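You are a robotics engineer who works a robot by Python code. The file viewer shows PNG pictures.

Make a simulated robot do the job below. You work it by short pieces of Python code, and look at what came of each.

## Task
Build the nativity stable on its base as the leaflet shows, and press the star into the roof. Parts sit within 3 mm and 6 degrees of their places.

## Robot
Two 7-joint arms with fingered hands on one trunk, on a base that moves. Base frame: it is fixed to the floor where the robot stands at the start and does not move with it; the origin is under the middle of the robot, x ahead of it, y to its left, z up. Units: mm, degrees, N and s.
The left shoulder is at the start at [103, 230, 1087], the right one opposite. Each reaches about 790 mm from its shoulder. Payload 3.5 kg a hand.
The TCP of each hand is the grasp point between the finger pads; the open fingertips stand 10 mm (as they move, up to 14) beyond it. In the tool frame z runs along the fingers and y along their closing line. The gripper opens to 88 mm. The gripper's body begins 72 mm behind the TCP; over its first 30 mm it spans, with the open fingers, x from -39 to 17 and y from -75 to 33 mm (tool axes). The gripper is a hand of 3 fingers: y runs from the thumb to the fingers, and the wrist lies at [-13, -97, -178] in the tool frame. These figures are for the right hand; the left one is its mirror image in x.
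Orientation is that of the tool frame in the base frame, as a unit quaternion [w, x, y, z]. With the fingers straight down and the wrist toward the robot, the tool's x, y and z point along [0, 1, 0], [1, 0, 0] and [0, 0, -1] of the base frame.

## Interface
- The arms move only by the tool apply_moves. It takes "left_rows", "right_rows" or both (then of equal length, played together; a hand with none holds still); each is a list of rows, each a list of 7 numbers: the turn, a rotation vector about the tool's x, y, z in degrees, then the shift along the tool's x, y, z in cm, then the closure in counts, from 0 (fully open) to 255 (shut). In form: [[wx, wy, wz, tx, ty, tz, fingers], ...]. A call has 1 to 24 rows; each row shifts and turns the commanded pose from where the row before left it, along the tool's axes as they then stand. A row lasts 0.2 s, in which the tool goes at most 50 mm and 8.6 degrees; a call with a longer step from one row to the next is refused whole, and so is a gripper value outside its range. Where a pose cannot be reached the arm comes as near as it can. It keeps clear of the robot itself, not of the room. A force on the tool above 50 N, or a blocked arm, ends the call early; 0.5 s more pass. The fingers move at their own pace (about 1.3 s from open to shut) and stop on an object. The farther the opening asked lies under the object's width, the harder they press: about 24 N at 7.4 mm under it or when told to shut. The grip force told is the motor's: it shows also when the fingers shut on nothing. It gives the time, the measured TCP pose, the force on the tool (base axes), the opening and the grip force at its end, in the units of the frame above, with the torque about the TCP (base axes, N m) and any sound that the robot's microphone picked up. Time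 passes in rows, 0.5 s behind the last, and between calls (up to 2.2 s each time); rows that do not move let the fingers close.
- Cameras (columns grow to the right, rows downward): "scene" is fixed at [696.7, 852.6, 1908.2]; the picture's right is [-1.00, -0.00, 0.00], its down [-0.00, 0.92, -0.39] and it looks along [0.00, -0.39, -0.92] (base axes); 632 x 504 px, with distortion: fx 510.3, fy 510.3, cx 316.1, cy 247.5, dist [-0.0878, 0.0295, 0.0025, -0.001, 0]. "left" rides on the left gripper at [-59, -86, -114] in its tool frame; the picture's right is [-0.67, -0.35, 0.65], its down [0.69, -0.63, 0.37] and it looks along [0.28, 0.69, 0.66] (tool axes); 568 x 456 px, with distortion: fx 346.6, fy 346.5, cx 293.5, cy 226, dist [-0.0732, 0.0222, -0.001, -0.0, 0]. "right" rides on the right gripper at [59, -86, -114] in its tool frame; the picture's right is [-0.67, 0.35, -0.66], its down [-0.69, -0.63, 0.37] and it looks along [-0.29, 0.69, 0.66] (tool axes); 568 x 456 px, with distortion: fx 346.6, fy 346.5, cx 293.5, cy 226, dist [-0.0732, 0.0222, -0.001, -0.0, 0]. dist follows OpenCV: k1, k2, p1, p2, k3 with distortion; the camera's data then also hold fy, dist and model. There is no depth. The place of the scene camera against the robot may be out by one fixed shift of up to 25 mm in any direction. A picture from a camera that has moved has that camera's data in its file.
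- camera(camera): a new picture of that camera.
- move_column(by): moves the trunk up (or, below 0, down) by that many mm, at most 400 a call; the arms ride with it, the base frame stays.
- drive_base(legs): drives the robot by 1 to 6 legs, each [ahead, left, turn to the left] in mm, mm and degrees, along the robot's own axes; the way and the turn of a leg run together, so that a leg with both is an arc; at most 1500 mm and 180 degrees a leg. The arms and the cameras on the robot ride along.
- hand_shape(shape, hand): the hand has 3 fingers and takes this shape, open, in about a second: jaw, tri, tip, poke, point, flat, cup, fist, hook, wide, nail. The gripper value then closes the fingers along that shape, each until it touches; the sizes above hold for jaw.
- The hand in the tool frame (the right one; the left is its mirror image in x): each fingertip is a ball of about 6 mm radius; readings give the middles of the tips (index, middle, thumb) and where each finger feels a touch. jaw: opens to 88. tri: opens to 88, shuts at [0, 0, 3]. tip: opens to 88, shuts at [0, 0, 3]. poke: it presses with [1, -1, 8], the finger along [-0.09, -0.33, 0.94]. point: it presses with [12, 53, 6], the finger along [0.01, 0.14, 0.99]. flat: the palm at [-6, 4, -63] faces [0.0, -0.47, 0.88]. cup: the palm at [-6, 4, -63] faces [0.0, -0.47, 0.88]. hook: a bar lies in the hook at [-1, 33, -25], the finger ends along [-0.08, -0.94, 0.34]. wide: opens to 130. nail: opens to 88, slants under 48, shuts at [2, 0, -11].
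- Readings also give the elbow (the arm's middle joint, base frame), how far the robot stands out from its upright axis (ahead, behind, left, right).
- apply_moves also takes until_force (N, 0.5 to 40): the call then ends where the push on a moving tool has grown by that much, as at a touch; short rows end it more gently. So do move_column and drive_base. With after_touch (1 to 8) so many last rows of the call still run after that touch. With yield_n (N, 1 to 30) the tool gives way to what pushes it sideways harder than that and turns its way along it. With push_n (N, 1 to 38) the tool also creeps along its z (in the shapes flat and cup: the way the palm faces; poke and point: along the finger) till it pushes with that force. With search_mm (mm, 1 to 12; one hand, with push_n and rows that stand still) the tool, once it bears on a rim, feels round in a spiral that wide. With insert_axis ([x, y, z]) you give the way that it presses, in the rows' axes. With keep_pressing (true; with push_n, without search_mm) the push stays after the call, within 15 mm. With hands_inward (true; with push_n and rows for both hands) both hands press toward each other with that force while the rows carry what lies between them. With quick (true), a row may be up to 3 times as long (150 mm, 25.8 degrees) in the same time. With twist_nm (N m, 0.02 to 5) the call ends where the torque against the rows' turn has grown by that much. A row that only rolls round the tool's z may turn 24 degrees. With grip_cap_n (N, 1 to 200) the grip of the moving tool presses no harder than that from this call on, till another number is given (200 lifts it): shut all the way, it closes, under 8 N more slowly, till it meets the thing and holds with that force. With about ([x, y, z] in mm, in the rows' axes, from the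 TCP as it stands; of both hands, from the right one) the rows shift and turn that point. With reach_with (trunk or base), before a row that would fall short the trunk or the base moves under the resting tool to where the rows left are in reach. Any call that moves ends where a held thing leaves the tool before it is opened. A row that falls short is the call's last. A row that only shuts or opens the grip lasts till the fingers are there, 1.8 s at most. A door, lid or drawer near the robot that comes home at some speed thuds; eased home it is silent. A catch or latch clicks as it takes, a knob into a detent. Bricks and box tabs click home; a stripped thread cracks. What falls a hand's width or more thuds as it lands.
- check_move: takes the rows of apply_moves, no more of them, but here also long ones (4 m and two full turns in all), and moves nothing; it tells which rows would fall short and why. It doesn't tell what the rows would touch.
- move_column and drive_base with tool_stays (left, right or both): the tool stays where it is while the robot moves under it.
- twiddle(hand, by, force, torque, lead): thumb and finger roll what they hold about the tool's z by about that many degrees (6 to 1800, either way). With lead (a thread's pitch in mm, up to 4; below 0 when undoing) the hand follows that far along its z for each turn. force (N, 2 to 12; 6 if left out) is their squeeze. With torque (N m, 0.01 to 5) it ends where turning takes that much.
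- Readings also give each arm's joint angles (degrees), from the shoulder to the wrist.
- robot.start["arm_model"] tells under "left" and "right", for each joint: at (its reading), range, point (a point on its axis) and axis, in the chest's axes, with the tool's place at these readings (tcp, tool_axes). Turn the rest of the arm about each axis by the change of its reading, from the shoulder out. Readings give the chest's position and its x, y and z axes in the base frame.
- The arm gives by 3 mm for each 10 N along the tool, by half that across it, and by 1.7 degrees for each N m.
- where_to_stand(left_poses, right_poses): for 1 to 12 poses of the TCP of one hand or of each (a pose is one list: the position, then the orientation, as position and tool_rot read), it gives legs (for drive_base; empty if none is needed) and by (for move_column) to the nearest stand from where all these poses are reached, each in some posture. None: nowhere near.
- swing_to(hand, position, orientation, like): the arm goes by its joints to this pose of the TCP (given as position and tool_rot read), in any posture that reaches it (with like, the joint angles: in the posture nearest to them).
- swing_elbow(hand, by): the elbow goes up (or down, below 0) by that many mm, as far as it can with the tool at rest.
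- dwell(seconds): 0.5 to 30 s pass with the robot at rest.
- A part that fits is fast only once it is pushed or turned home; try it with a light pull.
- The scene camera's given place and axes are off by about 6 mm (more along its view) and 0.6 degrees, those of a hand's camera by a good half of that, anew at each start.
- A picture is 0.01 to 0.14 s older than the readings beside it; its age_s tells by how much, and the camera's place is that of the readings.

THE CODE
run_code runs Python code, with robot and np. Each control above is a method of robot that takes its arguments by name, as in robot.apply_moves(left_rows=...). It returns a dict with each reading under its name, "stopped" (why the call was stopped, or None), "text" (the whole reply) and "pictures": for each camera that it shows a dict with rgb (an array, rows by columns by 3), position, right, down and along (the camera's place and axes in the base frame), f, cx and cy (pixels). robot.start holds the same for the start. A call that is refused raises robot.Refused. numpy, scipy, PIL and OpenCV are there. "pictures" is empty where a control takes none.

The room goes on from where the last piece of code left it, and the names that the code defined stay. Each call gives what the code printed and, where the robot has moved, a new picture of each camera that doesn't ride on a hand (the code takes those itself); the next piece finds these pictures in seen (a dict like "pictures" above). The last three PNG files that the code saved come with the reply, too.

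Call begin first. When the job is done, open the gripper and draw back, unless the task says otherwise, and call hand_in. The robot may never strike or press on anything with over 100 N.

Request:
begin()

```text
The code runs in /workdir/runs/start0.
clock: 0.0
left_position: [325.2, 456.6, 1134.5]
left_tool_rot: [0.0, 0.708, 0.706, 0.0]
left_ft_force: [-0.3, 0.7, 0.3]
left_ft_torque: [0.0, -0.02, -0.03]
left_opening: 87.4
left_grip_force: 0.0
left_shape: jaw
left_fingertips: [[-5.0, 49.1, 2.6], [9.8, 49.8, 2.7], [0.2, -49.8, 0.9]]
left_joint angles: [143.4, 20.8, 80.2, 118.1, 27.2, 136.7, 18.6]
left_elbow: [333.1, 203.9, 1282.2]
right_position: [337.6, 54.7, 1053.1]
right_tool_rot: [-0.001, 0.707, 0.707, -0.001]
right_ft_force: [0.0, -0.3, 0.4]
right_ft_torque: [0.0, -0.01, -0.04]
right_opening: 87.5
right_grip_force: 0.2
right_shape: jaw
right_fingertips: [[5.4, 48.5, 2.1], [-9.1, 49.9, 2.7], [0.0, -49.7, 0.9]]
right_joint angles: [142.1, 35.7, -74.5, 121.9, -122.0, 113.5, -100.0]
right_elbow: [330.7, -227.6, 1283.3]
trunk travel left (down, up): [-148.0, 306.0]
robot x, y, heading: [1.5, -0.8, -0.0]
stands out: [413.0, 234.0, 524.0, 300.0]
chest position: [46.4, 0.9, 1065.5]
chest axes: [[0.9689, -0.0002, -0.2476], [0.0, 1.0, -0.0009], [0.2476, 0.0009, 0.9689]]
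at 0 s; pictures: scene
```

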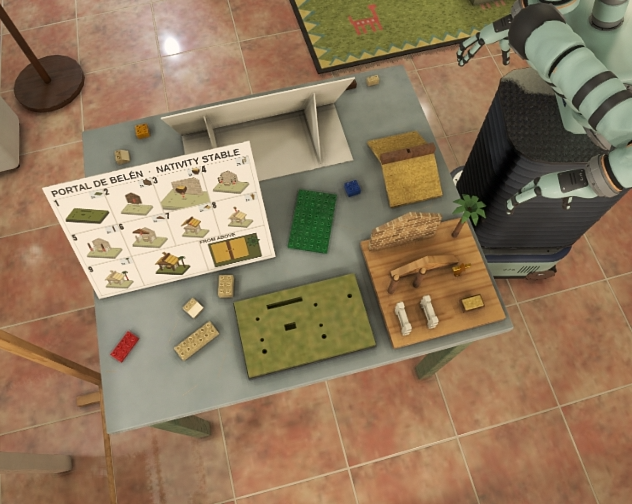

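```python
from PIL import Image
import cv2
print(robot.start.keys())
print(robot.start['arm_model'])
p=robot.start['pictures']['scene']
print({k:v for k,v in p.items() if k!='rgb'})
def save(name,rgb,box=None,s=2):
    im=Image.fromarray(rgb)
    if box: im=im.crop(box)
    im=im.resize((int(im.width*s),int(im.height*s)),Image.LANCZOS); im.save(name)
save('a.png',p['rgb'],(30,130,290,310),5)
save('b.png',p['rgb'],(220,110,520,390),4)
r=robot.camera(camera='left'); print(r.keys()); l=r['pictures']['left']
r=robot.camera(camera='right'); rr=r['pictures']['right']
save('c.png',np.hstack([l['rgb'],rr['rgb']]),None,1.3)
print(r['text'])
```

```text
dict_keys(['stopped', 'text', 'clock', 'left_position', 'left_tool_rot', 'left_ft_force', 'left_ft_torque', 'left_opening', 'left_grip_force', 'left_shape', 'left_fingertips', 'left_joint angles', 'left_elbow', 'right_position', 'right_tool_rot', 'right_ft_force', 'right_ft_torque', 'right_opening', 'right_grip_force', 'right_shape', 'right_fingertips', 'right_joint angles', 'right_elbow', 'trunk travel left (down, up)', 'robot x, y, heading', 'stands out', 'chest position', 'chest axes', 'pictures', 'arm_model'])
{'left': {'at': [143.41, 20.77, 80.16, 118.06, 27.17, 136.67, 18.63], 'range': [[-66.0, 170.0], [-23.0, 147.0], [-147.0, 147.0], [2.0, 144.0], [-164.0, 164.0], [-164.0, 164.0], [-172.0, 172.0]], 'point': [[36.1, 172.0, 0.7], [47.8, 228.8, 35.1], [101.3, 212.7, 106.1], [221.1, 201.9, 281.6], [194.2, 292.2, 299.9], [110.0, 466.8, 286.6], [153.0, 466.9, 252.3]], 'axis': [[0.0012, -0.9551, -0.2964], [-0.8048, -0.1769, 0.5665], [-0.5923, 0.1777, -0.7859], [-0.7865, -0.3397, 0.5159], [0.4333, -0.8986, 0.0689], [-0.5632, -0.8209, 0.0942], [-0.7824, -0.001, 0.6227]], 'slides': [False, False, False, False, False, False, False], 'tcp':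 [248.3, 454.4, 138.6], 'tool_axes': [[-0.0005, 1.0, 0.001], [0.9682, 0.0002, 0.2501], [0.2501, 0.001, -0.9682]]}, 'right': {'at': [142.14, 35.7, -74.51, 121.85, -122.02, 113.54, -99.98], 'range': [[-66.0, 170.0], [-23.0, 147.0], [-147.0, 147.0], [2.0, 144.0], [-164.0, 164.0], [-164.0, 164.0], [-172.0, 172.0]], 'point': [[36.2, -174.0, 0.4], [48.3, -230.9, 34.4], [100.6, -238.4, 107.7], [222.0, -227.1, 282.0], [206.1, -132.9, 273.7], [142.7, 39.5, 210.0], [185.7, 39.6, 175.8]], 'axis': [[-0.0008, -0.9556, 0.2946], [0.7916, -0.1807, -0.5838], [0.5792, -0.0827, 0.811], [-0.8148, -0.0876, 0.5731], [-0.3258, 0.8869, -0.3277], [-0.1409, 0.1507, -0.9785], [0.7818, 0.0013, -0.6235]], 'slides': [False, False, False, False, False, False, False], 'tcp': [280.9, 52.4, 62.0], 'tool_axes': [[-0.0009, 1.0, 0.0009], [0.9685, 0.0007, 0.2491], [0.2491, 0.0011, -0.9685]]}}
{'position': array([ 696.7,  852.6, 1908.2]), 'right': array([-1.    , -0.0045,  0.    ]), 'down': array([-0.0042,  0.9187, -0.3949]), 'along': array([ 0.0018, -0.3949, -0.9187]), 'f': 510.3, 'cx': 316.1, 'cy': 247.5, 'fy': 510.3, 'dist': array([-0.0878,  0.0295,  0.0025, -0.001 ,  0.    ]), 'model': 'radial', 'age_s': 0.096}
dict_keys(['stopped', 'text', 'taken', 'pictures'])
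taken
at 0 s; pictures: a.png, b.png, c.png
```

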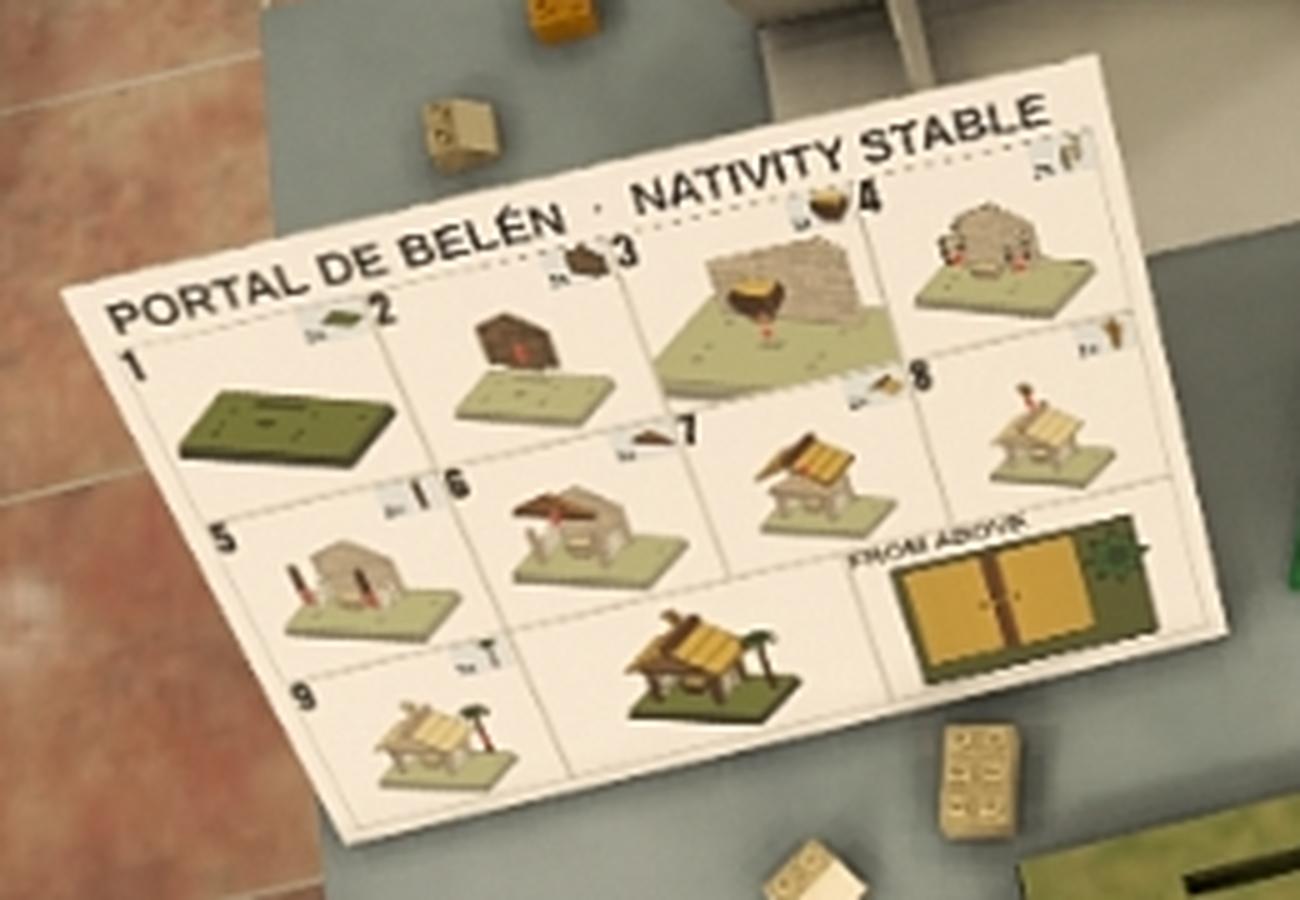

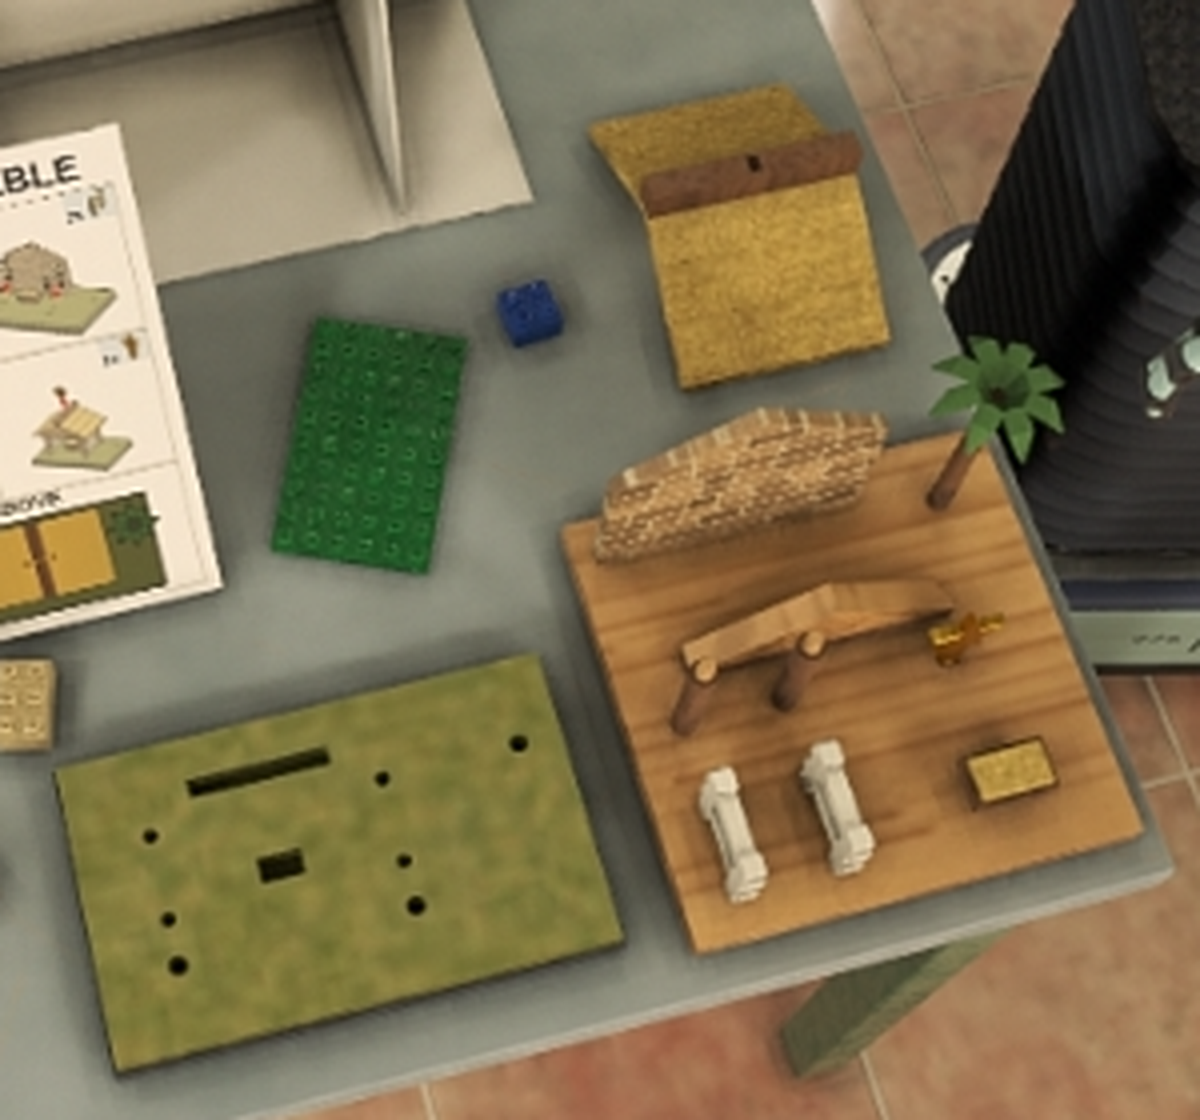

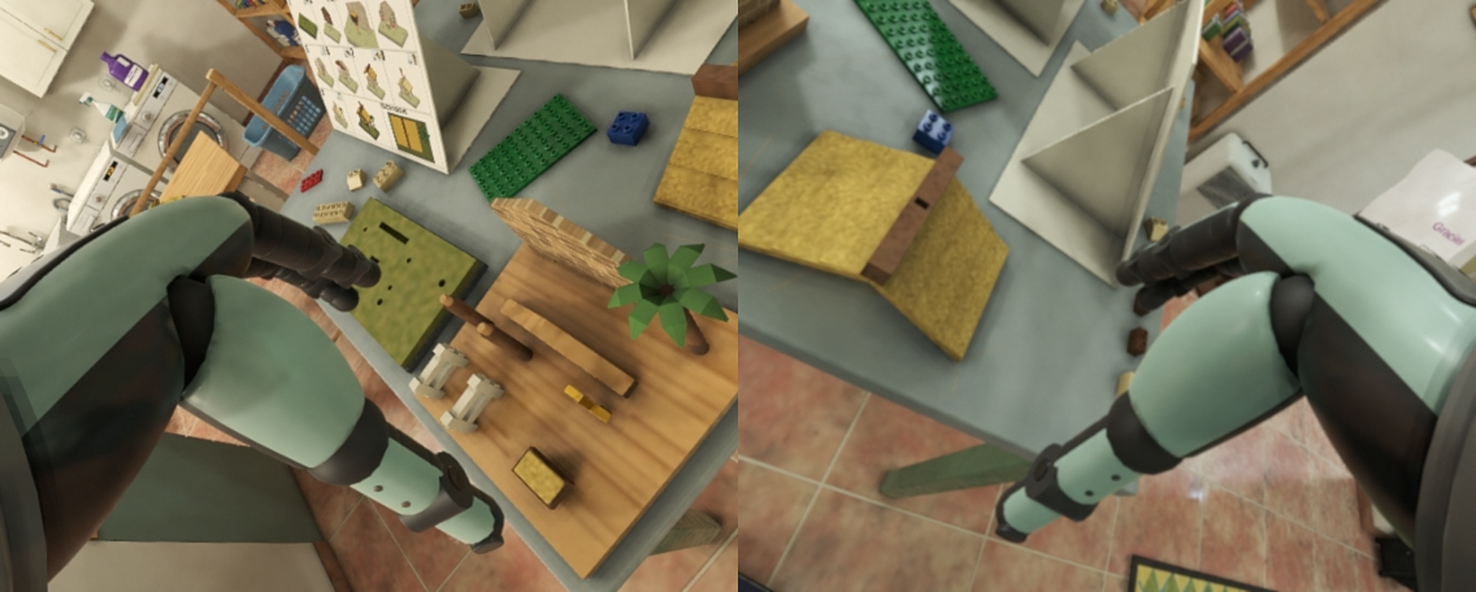

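```python
from scipy.spatial.transform import Rotation as Rot
np.set_printoptions(precision=1,suppress=True,linewidth=160)
def K(p): return np.array([[p['f'],0,p['cx']],[0,p.get('fy',p['f']),p['cy']],[0,0,1.]])
def Rc(p): return np.array([p['right'],p['down'],p['along']],float).T
def ray(p,uv):
    n=cv2.undistortPoints(np.array([[uv]],float),K(p),np.array(p['dist'],float))[0,0]
    d=Rc(p)@np.array([n[0],n[1],1.]); return np.array(p['position'],float),d/np.linalg.norm(d)
def onz(p,uv,z):
    o,d=ray(p,uv); return o+d*(z-o[2])/d[2]
def proj(p,X):
    X=np.atleast_2d(np.array(X,float)); c=(X-p['position'])@Rc(p)
    return cv2.projectPoints(c,np.zeros(3),np.zeros(3),K(p),np.array(p['dist'],float))[0][:,0]
def tri(obs):
    A=np.zeros((3,3));b=np.zeros(3);rs=[ray(p,uv) for p,uv in obs]
    for o,d in rs:
        M=np.eye(3)-np.outer(d,d);A+=M;b+=M@o
    X=np.linalg.solve(A,b)
    return X,np.array([np.linalg.norm(np.cross(X-o,d)) for o,d in rs])
S0=p;L0=l;R0=rr
def sb(x,y): return (220+x/4-.375,110+y/4-.375)
def lc(x,y): return (x/1.3,y/1.3)
def rc(x,y): return (x/1.3-568,y/1.3)
print('base corner',tri([(S0,sb(537,655)),(L0,lc(479,262))]))
print('board corner',tri([(S0,sb(1143,831)),(L0,lc(583,578))]))
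print('roof hole',tri([(S0,sb(753,162)),(R0,rc(921,202))]))
print('roof corner',tri([(S0,sb(786,86)),(R0,rc(961,360))]))
print('green plate',tri([(S0,sb(467,339)),(L0,lc(597,127))]))
print('palm',tri([(S0,sb(998,392)),(L0,lc(660,292))]))
print('post',tri([(S0,sb(812,643)),(L0,lc(485,328))]))
for z in (720,):
  for n,uv in dict(t1=(513,327),t2=(107,433),t3=(83,129),t4=(403,66)).items(): print(n,onz(S0,uv,z))
```

```text
base corner (array([611.9, 448. , 815.9]), array([1.2, 1.2]))
board corner (array([280.9, 550.2, 822. ]), array([3.1, 3.1]))
roof hole (array([474.8, 159.9, 879.2]), array([6.8, 6.8]))
roof corner (array([434.6,  52.1, 809.1]), array([6.1, 6.1]))
green plate (array([648.9, 234.7, 799.7]), array([2., 2.]))
palm (array([373. , 355.3, 957.5]), array([5., 5.]))
post (array([473.5, 472.9, 904.7]), array([0.4, 0.4]))
t1 [223.5 547.6 720. ]
t2 [1163.9  794.2  720. ]
t3 [1373.4  -28.7  720. ]
t4 [ 436.6 -262.2  720. ]
at 0 s; pictures: none, as the robot has not moved
```

```python
ST=dict(robot.start)
def upd(r):
    for k,v in r.items():
        if k not in('pictures',): ST[k]=v
    return r
def q2R(q): return Rot.from_quat([q[1],q[2],q[3],q[0]]).as_matrix()
def R2q(R):
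    q=Rot.from_matrix(R).as_quat(); return [float(q[3]),float(q[0]),float(q[1]),float(q[2])]
def pose(h): return np.array(ST[h+'_position'],float),q2R(ST[h+'_tool_rot'])
RD=np.array([[0,1,0],[1,0,0],[0,0,-1.]]).T
def Rz(a): return Rot.from_euler('z',a,degrees=True).as_matrix()
def Rx(a): return Rot.from_euler('x',a,degrees=True).as_matrix()
def Ry(a): return Rot.from_euler('y',a,degrees=True).as_matrix()
def down(yaw,pitch=0,roll=0): return Rz(yaw)@RD@Rx(-pitch)@Ry(roll)   # pitch>0: fingers point ahead (along tool y)
G={'left':0,'right':0}
def mkrows(P0,R0,P1,R1,g,step=40,astep=7.5,n=None):
    rv=Rot.from_matrix(R0.T@R1).as_rotvec(degrees=True)
    if n is None: n=int(max(1,np.ceil(np.linalg.norm(P1-P0)/step),np.ceil(np.linalg.norm(rv)/astep)))
    rows=[];R=R0.copy();dR=Rot.from_rotvec(rv/n,degrees=True).as_matrix()
    for i in range(n):
        t=R.T@(P1-P0)/n/10
        rows.append([*map(float,rv/n),*map(float,t),g]);R=R@dR
    return rows
def rep(h,r=None):
    P,R=pose(h)
    print(h,'P',P,'yaw %.1f'%np.degrees(np.arctan2(R[1,1],R[0,1])),'z',np.round(R[:,2]*1000),'F',ST[h+'_ft_force'],'T',ST[h+'_ft_torque'],'open',ST[h+'_opening'],'grip',ST[h+'_grip_force'],'| stop:',ST.get('stopped'))
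def am(h,rows,**kw):
    r=upd(robot.apply_moves(**{h+'_rows':rows},**kw))
    for ln in r['text'].split('\n'):
        k=ln.split(':')[0]
        if not(k.startswith('left_') or k.startswith('right_') or k in('clock','trunk travel left (down, up)','robot x, y, heading','stands out','chest position','chest axes')) or 'touch' in k: print('  >',ln)
    return r
def go(h,P=None,R=None,step=40,astep=7.5,quiet=False,**kw):
    P0,R0=pose(h)
    P=P0 if P is None else np.array(P,float); R=R0 if R is None else R
    rows=mkrows(P0,R0,P,R,G[h],step,astep)
    for i in range(0,len(rows),24):
        r=am(h,rows[i:i+24],**kw)
        if r['stopped']: break
    if not quiet: rep(h)
    return r
def chk(h,P,R):
    P0,R0=pose(h)
    r=robot.check_move(**{h+'_rows':mkrows(P0,R0,np.array(P,float),R,G[h],n=8)}); print(r['text']); return r
PICS={}
def cam(h,name=None):
    p=robot.camera(camera=h)['pictures'][h]
    if h!='scene':
        p['tcp'],p['R']=pose(h); p['hand']=h
    if name: PICS[name]=p
    return p
for n,uv in dict(t1=(513,327),t2=(107,433),t3=(83,129),t4=(403,66)).items(): print(n,onz(S0,uv,797))
print(down(0,30))
chk('left',[300,480,1180],down(50,25))
```

```text
t1 [254.2 567.4 797. ]
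t2 [1133.7  798.   797. ]
t3 [1329.6   28.5  797. ]
t4 [ 453.5 -190.   797. ]
[[ 0.   0.9  0.5]
 [ 1.   0.   0. ]
 [ 0.   0.5 -0.9]]
every row is in reach
left fingertips at the last pose, as now bent (base frame): [[332.0, 510.0, 1201.0], [323.0, 520.0, 1201.0], [271.0, 444.0, 1160.0]]
at 0 s; pictures: scene
```

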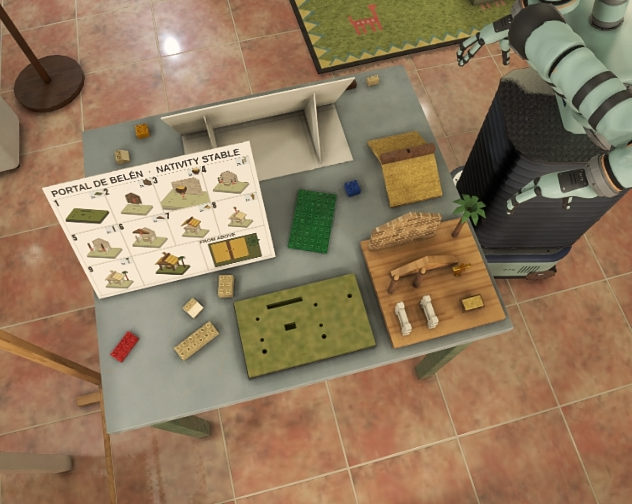

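```python
go('left',[300,480,1180],down(40,0)); a=cam('left')
go('left',[250,520,1180],down(85,0)); b=cam('left')
def upright(p,s=1.2):
    # rotate picture so that world up is up
    up=Rc(p).T@np.array([0,0,1.]); ang=np.degrees(np.arctan2(up[0],-up[1]))
    return np.array(Image.fromarray(p['rgb']).resize((int(568*s),int(456*s)),Image.LANCZOS).rotate(ang,expand=True,resample=Image.BICUBIC))
ua,ub=upright(a),upright(b)
Image.fromarray(ua).save('a.png');Image.fromarray(ub).save('b.png')
```

```text
> left joints allow a turn about the tool's z of: [120.0, -140.0]
left P [ 301.   481.5 1179.2] yaw 40.2 z [    4.    -2. -1000.] F [0.0, -0.2, -0.1] T [-0.03, -0.01, 0.03] open 87.4 grip 0.1 | stop: None
  > left joints allow a turn about the tool's z of: [140.0, -110.0]
left P [ 250.3  518.  1182.3] yaw 85.1 z [   -2.     2. -1000.] F [0.0, -0.8, 0.0] T [-0.02, 0.0, 0.01] open 87.4 grip 0.1 | stop: None
at 4 s; pictures: scene, a.png, b.png
```

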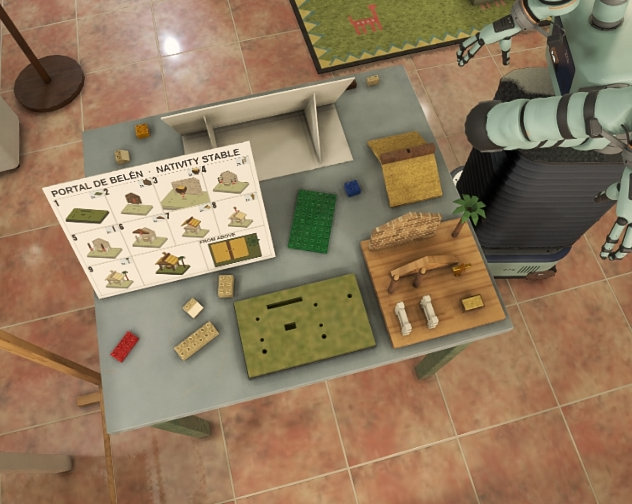

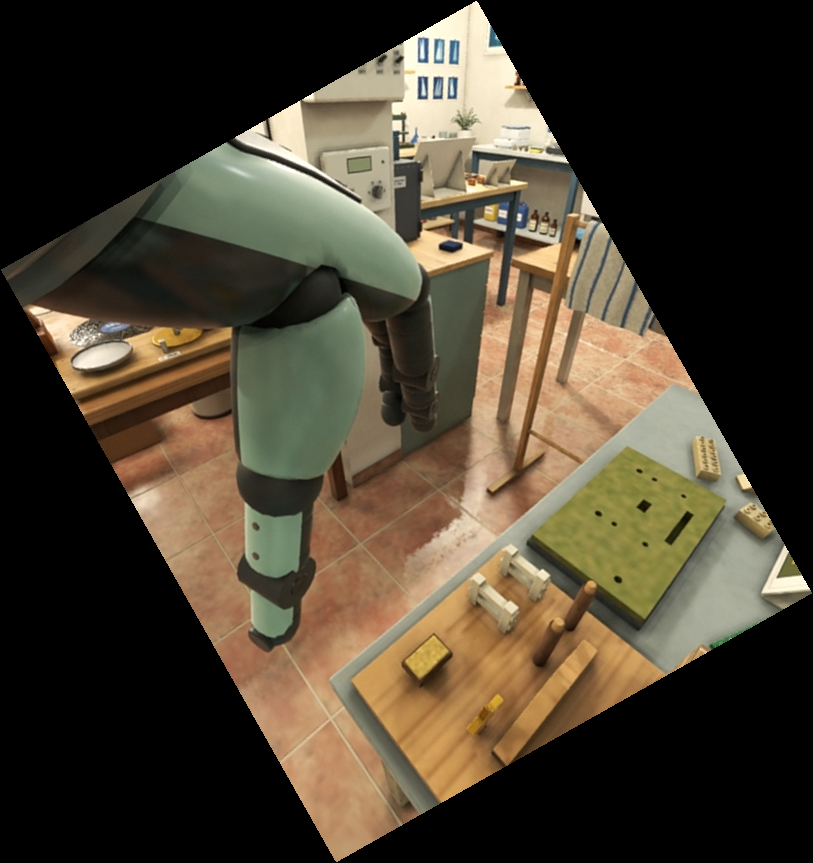

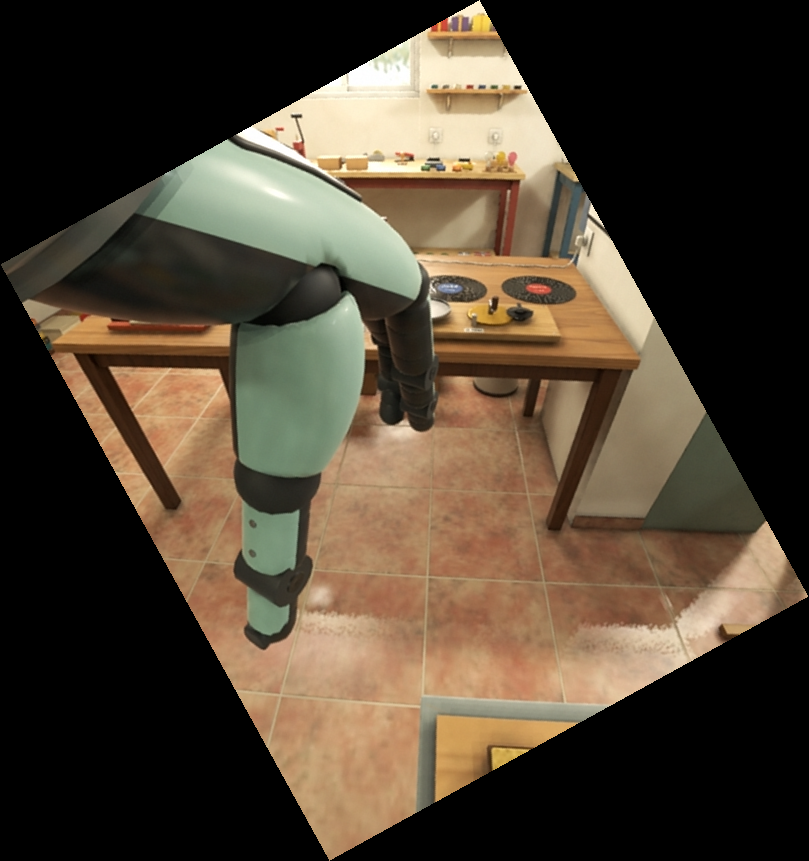

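```python
TA=14.7
def T2W(u,v,z=0):  # table frame: origin near front right corner, u along front edge (+x), v toward the aisle (+y)
    return np.array([254.2,567.4,0])+Rz(TA)@np.array([u,v,z],float)
def W2T(X): return Rz(-TA)@(np.array(X,float)-np.array([254.2,567.4,0]))
def sample(p,X):
    sh=X.shape[:2]; c=(X.reshape(-1,3)-p['position'])@Rc(p)
    x=c[:,0]/c[:,2];y=c[:,1]/c[:,2];r2=x*x+y*y;k1,k2,p1,p2,_=p['dist']
    f=1+k1*r2+k2*r2*r2
    u=(x*f+2*p1*x*y+p2*(r2+2*x*x))*p['f']+p['cx'];v=(y*f+p1*(r2+2*y*y)+2*p2*x*y)*p['fy']+p['cy']
    bad=(c[:,2]<=0)|(r2>3);u[bad]=-99
    return cv2.remap(p['rgb'],u.reshape(sh).astype(np.float32),v.reshape(sh).astype(np.float32),cv2.INTER_CUBIC)
def ortho(p,z,u0,u1,v0,v1,s,grid=None):
    # picture as seen from the aisle: right = -u, down = +v
    us=np.arange(u1,u0,-1/s);vs=np.arange(v0,v1,1/s);U,V=np.meshgrid(us,vs)
    X=np.stack([U,V,np.full_like(U,z)],-1)@Rz(TA).T+np.array([254.2,567.4,0])
    im=sample(p,X).copy()
    if grid:
        for u in np.arange(np.ceil(u0/grid)*grid,u1,grid):
            x=int(round((u1-u)*s));cv2.line(im,(x,0),(x,8),(0,255,255),1);cv2.putText(im,'%d'%u,(x-10,20),0,.38,(0,255,255),1)
            for v in np.arange(np.ceil(v0/grid)*grid,v1,grid): cv2.circle(im,(x,int(round((v-v0)*s))),1,(0,255,255),-1)
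        for v in np.arange(np.ceil(v0/grid)*grid,v1,grid):
            y=int(round((v-v0)*s));cv2.putText(im,'%d'%v,(2,y+4),0,.38,(0,255,255),1)
    return im
ims=[ortho(q,0,-1200,1500,-900,1800,.25,200) for q in(a,b)]
Image.fromarray(np.hstack(ims)).save('a.png')
Image.fromarray(ortho(S0,815,-50,950,-820,50,1.2,50)).save('b.png')
print(W2T([0,0,0]))
```

```text
[-389.9 -484.3    0. ]
at 4 s; pictures: a.png, b.png
```

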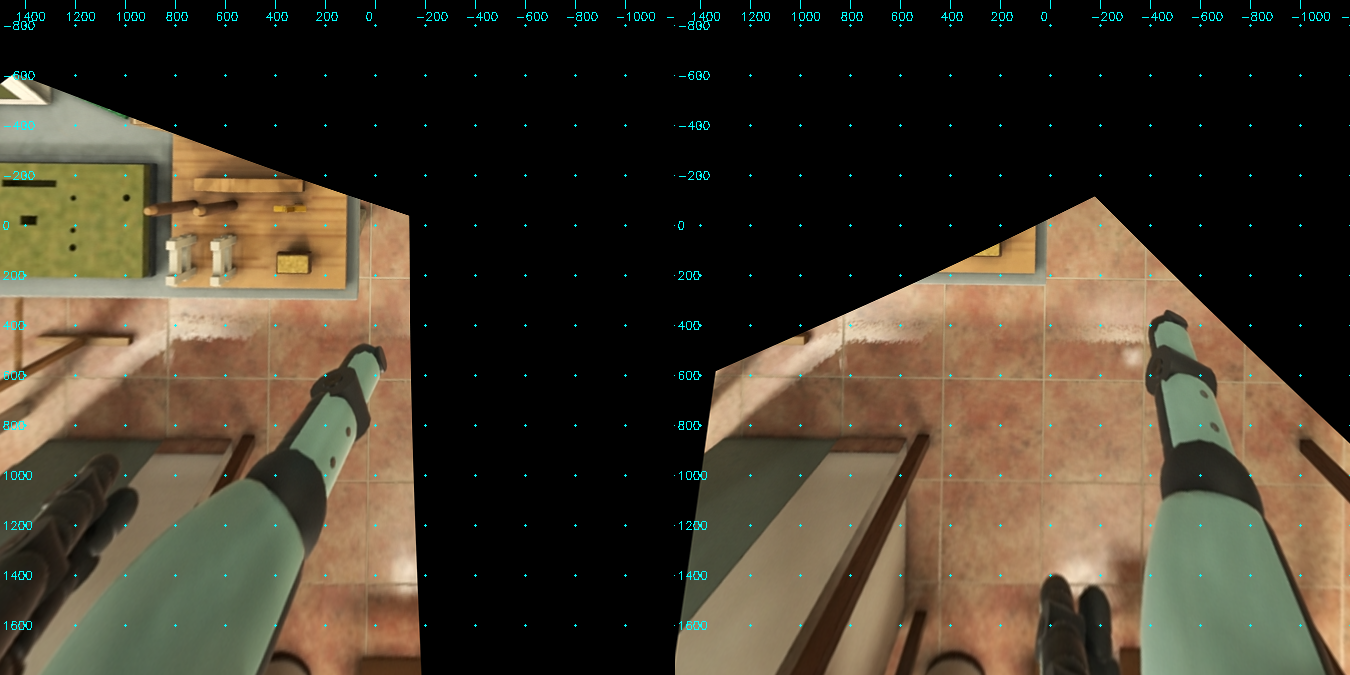

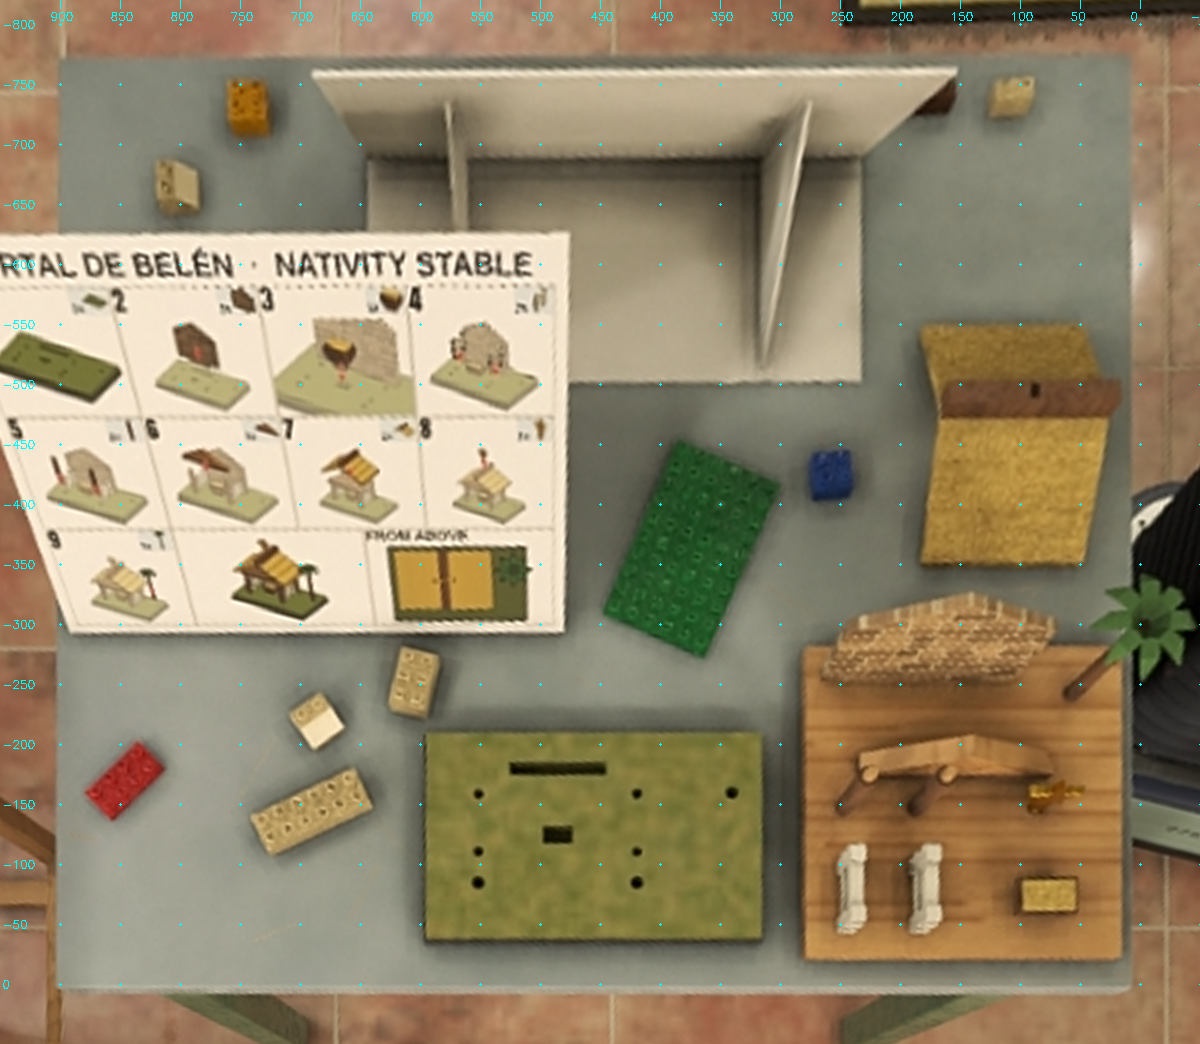

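```python
go('left',[320,330,1170],down(0))
go('right',[320,-60,1130],down(0))
go('right',[320,-230,1150],down(0))
def drive(legs,**kw):
    r=upd(robot.drive_base(legs=legs,**kw)); print('drive',r['stopped'],r['robot x, y, heading'],r['stands out']); return r
def drive_to(u,v,hd=None,**kw):
    x,y,h=ST['robot x, y, heading']; d=Rz(-h)@(T2W(u,v)-np.array([x,y,0]))
    return drive([[float(d[0]),float(d[1]),0. if hd is None else float(hd-h)]],**kw)
print(ST['stands out'])
r=drive_to(-430,380)
print(r['text'])
```

```text
> left hand out of reach, approached as far as the arm can: row 7 (row 7: the arm would meet the robot's body; short by 7.0 mm and 3.0 degrees)
  > left joints allow a turn about the tool's z of: [0.0, -150.0]
left P [ 287.7  415.3 1175.3] yaw 38.7 z [   -7.    -1. -1000.] F [0.5, 0.5, -0.4] T [-0.04, -0.05, -0.01] open 87.4 grip 0.0 | stop: None
  > right hand out of reach, approached as far as the arm can: row 1 (row 1: the arm would meet the robot's body; short by 23.0 mm and 0.0 degrees)
  > right joints allow a turn about the tool's z of: [10.0, 0.0]
right P [ 335.8   44.3 1061.3] yaw 0.1 z [   -1.    -1. -1000.] F [0.8, -0.1, 0.2] T [-0.02, -0.01, 0.03] open 87.6 grip 0.0 | stop: None
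  > right hand out of reach, approached as far as the arm can: row 1 (row 1: the arm would meet the robot's body; short by 37.0 mm and 0.0 degrees)
  > right joints allow a turn about the tool's z of: [10.0, 0.0]
right P [ 336.    44.3 1061.3] yaw -0.0 z [   -4.    -1. -1000.] F [-0.3, 0.9, 0.2] T [0.01, 0.0, 0.03] open 87.6 grip 0.0 | stop: None
[439.0, 234.0, 468.0, 305.0]
drive None [-264.7, 827.0, 0.9] [439.0, 251.0, 466.0, 306.0]
clock: 12.1
left_position: [13.1, 1247.3, 1175.3]
left_tool_rot: [-0.002, 0.425, 0.905, -0.001]
left_ft_force: [-0.6, 0.2, 0.5]
left_ft_torque: [0.0, 0.01, 0.0]
left_opening: 87.4
left_grip_force: 0.2
left_shape: jaw
left_fingertips: [[-5.0, 49.1, 2.6], [9.8, 49.8, 2.7], [0.2, -49.8, 0.9]]
left_joint angles: [133.6, 10.6, 56.8, 126.3, 20.8, 136.5, 49.7]
left_elbow: [86.4, 987.8, 1234.2]
right_position: [67.0, 877.7, 1060.6]
right_tool_rot: [-0.001, 0.701, 0.713, -0.002]
right_ft_force: [-0.6, -0.1, 0.1]
right_ft_torque: [0.01, 0.03, -0.01]
right_opening: 87.6
right_grip_force: 0.1
right_shape: jaw
right_fingertips: [[5.4, 48.5, 2.1], [-9.1, 49.9, 2.7], [0.0, -49.7, 0.9]]
right_joint angles: [142.6, 38.0, -73.7, 123.2, -120.8, 114.0, -100.9]
right_elbow: [64.5, 597.0, 1287.2]
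trunk travel left (down, up): [-149.0, 306.0]
robot x, y, heading: [-264.7, 827.0, 0.9]
stands out: [439.0, 251.0, 466.0, 306.0]
chest position: [-219.2, 829.5, 1065.3]
chest axes: [[0.9688, 0.016, -0.2474], [-0.0164, 0.9999, 0.0004], [0.2474, 0.0037, 0.9689]]
at 12 s; pictures: scene
```

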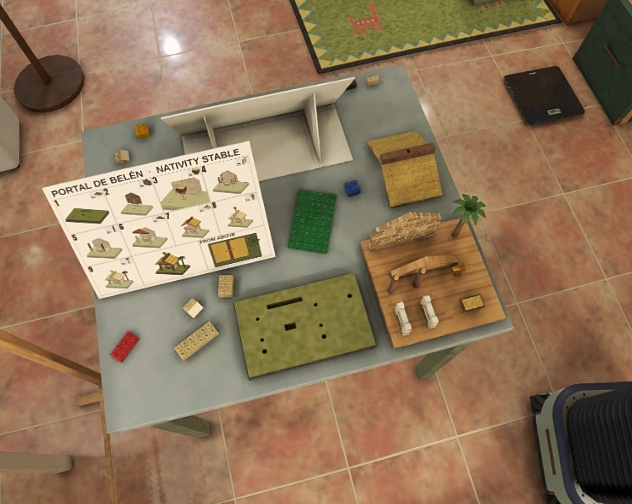

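```python
r=upd(robot.move_column(by=120)); print(r['stopped'],r['chest position'],r['chest axes'],r['trunk travel left (down, up)'],r['stands out'])
r=drive([[0,0,-75.3-0.9]])
r=drive_to(300,380,-75.3)
print(r['text']); print(W2T([*ST['robot x, y, heading'][:2],0]))
```

```text
None [-266.6, 830.8, 1192.6] [[0.9952, 0.0162, -0.0967], [-0.0164, 0.9999, -0.0009], [0.0967, 0.0024, 0.9953]] [-269.0, 186.0] [415.0, 251.0, 468.0, 308.0]
drive None [-268.0, 829.7, -75.9] [415.0, 253.0, 467.0, 309.0]
drive None [453.3, 1012.5, -75.8] [414.0, 255.0, 465.0, 310.0]
clock: 21.9
left_position: [922.8, 835.1, 1296.2]
left_tool_rot: [-0.006, 0.895, 0.446, 0.0]
left_ft_force: [-0.7, -0.7, 0.4]
left_ft_torque: [0.03, -0.01, -0.02]
left_opening: 87.4
left_grip_force: 0.1
left_shape: jaw
left_fingertips: [[-5.0, 49.1, 2.6], [9.8, 49.8, 2.7], [0.2, -49.8, 0.9]]
left_joint angles: [115.3, 7.5, 57.5, 124.2, 21.0, 148.4, 48.1]
left_elbow: [692.0, 728.5, 1317.4]
right_position: [576.1, 694.2, 1181.2]
right_tool_rot: [-0.002, 0.992, 0.125, -0.002]
right_ft_force: [-0.2, -0.1, -1.5]
right_ft_torque: [0.06, 0.03, 0.02]
right_opening: 87.6
right_grip_force: 0.0
right_shape: jaw
right_fingertips: [[5.4, 48.5, 2.1], [-9.1, 49.9, 2.7], [0.0, -49.7, 0.9]]
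right_joint angles: [139.9, 38.7, -86.7, 119.1, -112.5, 95.4, -99.3]
right_elbow: [279.0, 694.3, 1440.2]
trunk travel left (down, up): [-268.0, 187.0]
robot x, y, heading: [453.3, 1012.5, -75.8]
stands out: [414.0, 255.0, 465.0, 310.0]
chest position: [452.1, 1009.1, 1192.3]
chest axes: [[0.2458, -0.9645, -0.0962], [0.9691, 0.2468, 0.0009], [0.0228, -0.0935, 0.9954]]
[305.5 380.    0. ]
at 22 s; pictures: scene
```

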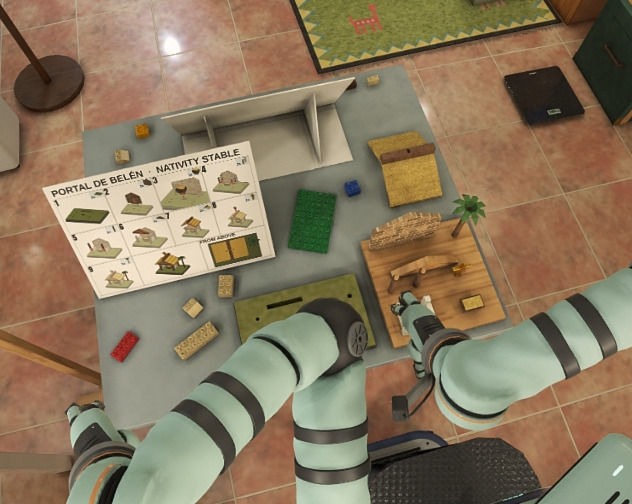

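```python
Y0=-75.3
def dT(yaw=0,pitch=0,roll=0): return down(Y0+yaw,pitch,roll)
def rep(h,r=None):
    P,R=pose(h)
    Rt=Rz(-TA)@R
    print(h,'T',W2T(P),'yaw %.1f'%(np.degrees(np.arctan2(R[1,1],R[0,1]))-Y0),'z',np.round(Rt[:,2]*1000),'F',Rz(-TA)@np.array(ST[h+'_ft_force']),'Tq',ST[h+'_ft_torque'],'open',ST[h+'_opening'],'grip',ST[h+'_grip_force'],'| stop:',ST.get('stopped'))
def gt(h,u,v,z,R=None,**kw): return go(h,T2W(u,v,z),R,**kw)
def ck(h,u,v,z,R): return chk(h,T2W(u,v,z),R)
rep('left');rep('right')
ck('left',720,-150,1020,dT(10,30))
```

```text
left T [ 714.6   89.3 1296.2] yaw 38.3 z [   -2.    12. -1000.] F [-0.9 -0.5  0.4] Tq [0.03, -0.01, -0.02] open 87.4 grip 0.1 | stop: None
right T [ 343.5   41.  1181.2] yaw -0.3 z [   -3.     4. -1000.] F [-0.2 -0.  -1.5] Tq [0.06, 0.03, 0.02] open 87.6 grip 0.0 | stop: None
every row is in reach
left fingertips at the last pose, as now bent (base frame): [[1004.0, 562.0, 1043.0], [1017.0, 567.0, 1043.0], [973.0, 643.0, 994.0]]
at 22 s; pictures: scene
```

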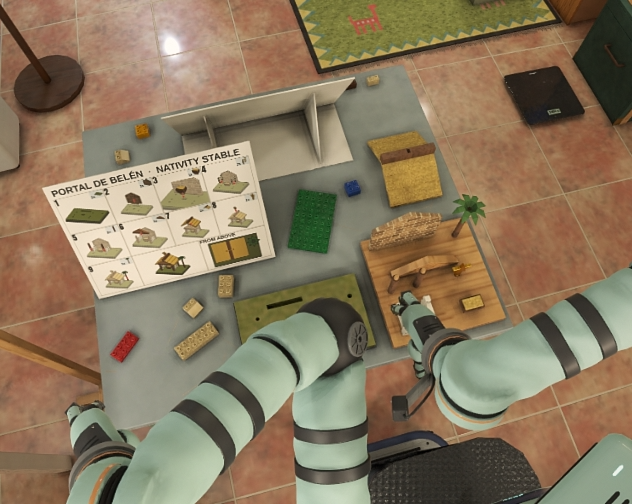

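```python
gt('left',740,-150,1020,dT(10,25)); a=cam('left','leaf1')
Image.fromarray(upright(a,2.2)).save('a.png')
```

```text
> left joints allow a turn about the tool's z of: [110.0, -20.0]
left T [ 740.3 -152.  1018.7] yaw 10.1 z [  67. -419. -906.] F [-0.8 -0.9  0.2] Tq [-0.02, 0.02, 0.0] open 87.8 grip 0.1 | stop: None
at 24 s; pictures: scene, a.png
```

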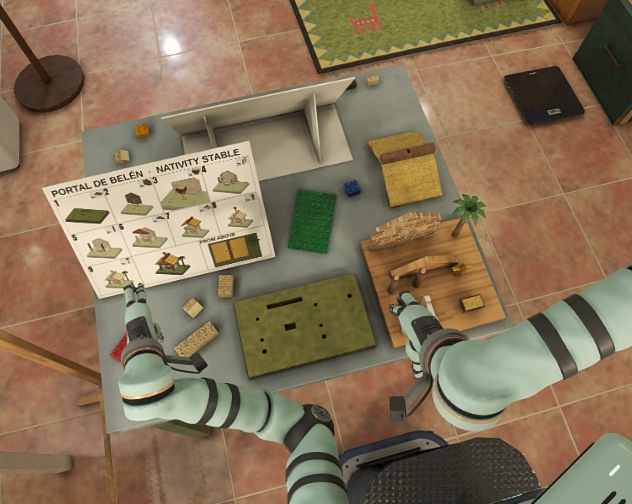

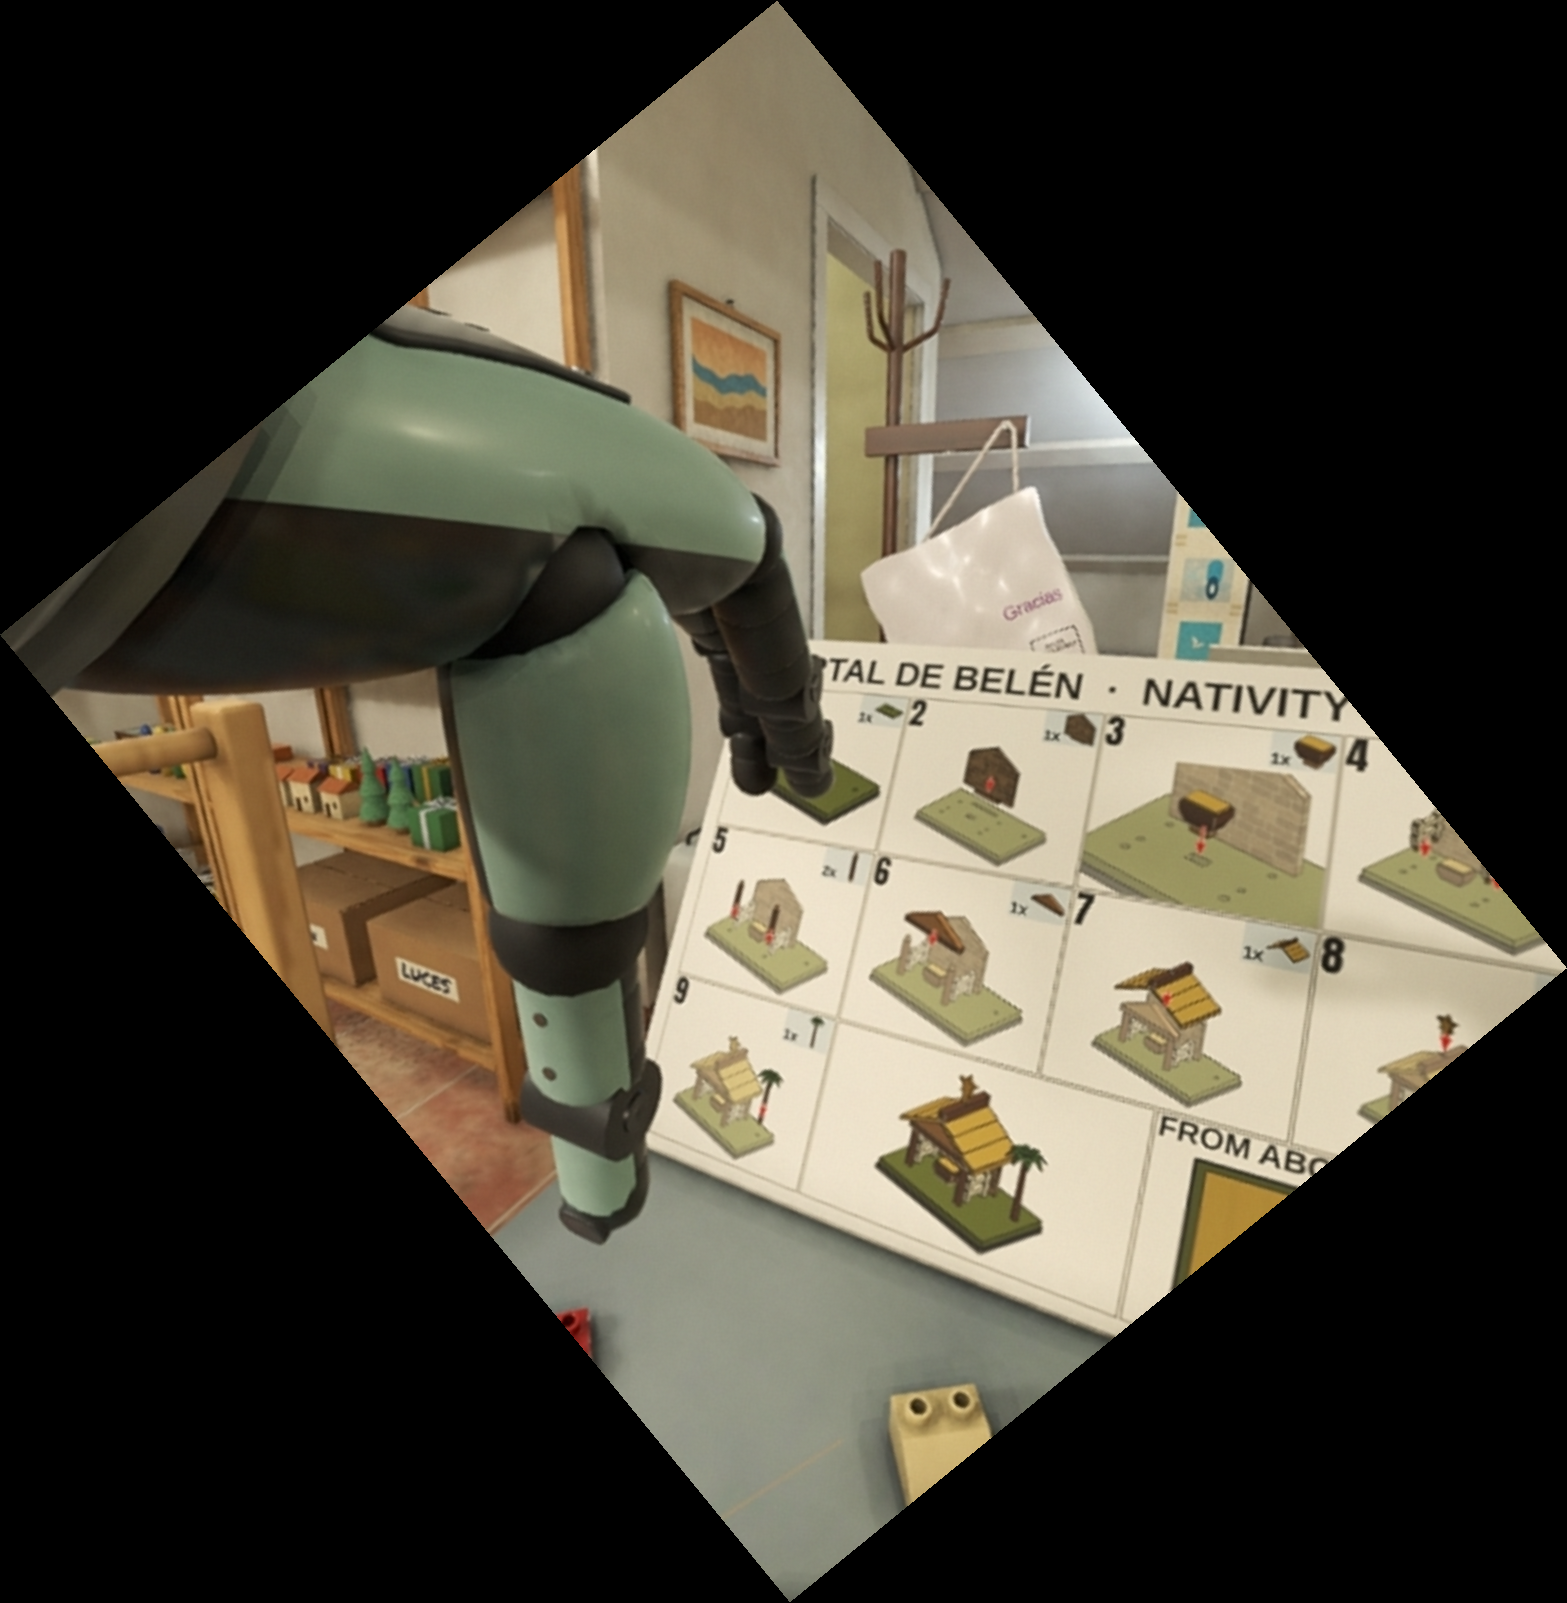

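```python
gt('left',660,-180,980,dT(0,25)); a2=cam('left','leaf2')
Image.fromarray(upright(a2,2.2)).save('a.png')
gt('left',610,-210,930,dT(0,25)); a3=cam('left','leaf3')
Image.fromarray(upright(a3,2.2)).save('b.png')
```

```text
> left joints allow a turn about the tool's z of: [130.0, -20.0]
left T [ 660.3 -181.4  980.3] yaw 0.0 z [   7. -420. -907.] F [1.1 0.5 0.9] Tq [-0.01, 0.0, 0.03] open 87.8 grip 0.0 | stop: None
  > left joints allow a turn about the tool's z of: [0.0, 0.0]
left T [ 610.6 -208.9  930.2] yaw -0.4 z [   3. -427. -904.] F [ 0.3  0.3 -0.7] Tq [-0.03, 0.03, -0.02] open 87.8 grip 0.0 | stop: None
at 27 s; pictures: scene, a.png, b.png
```

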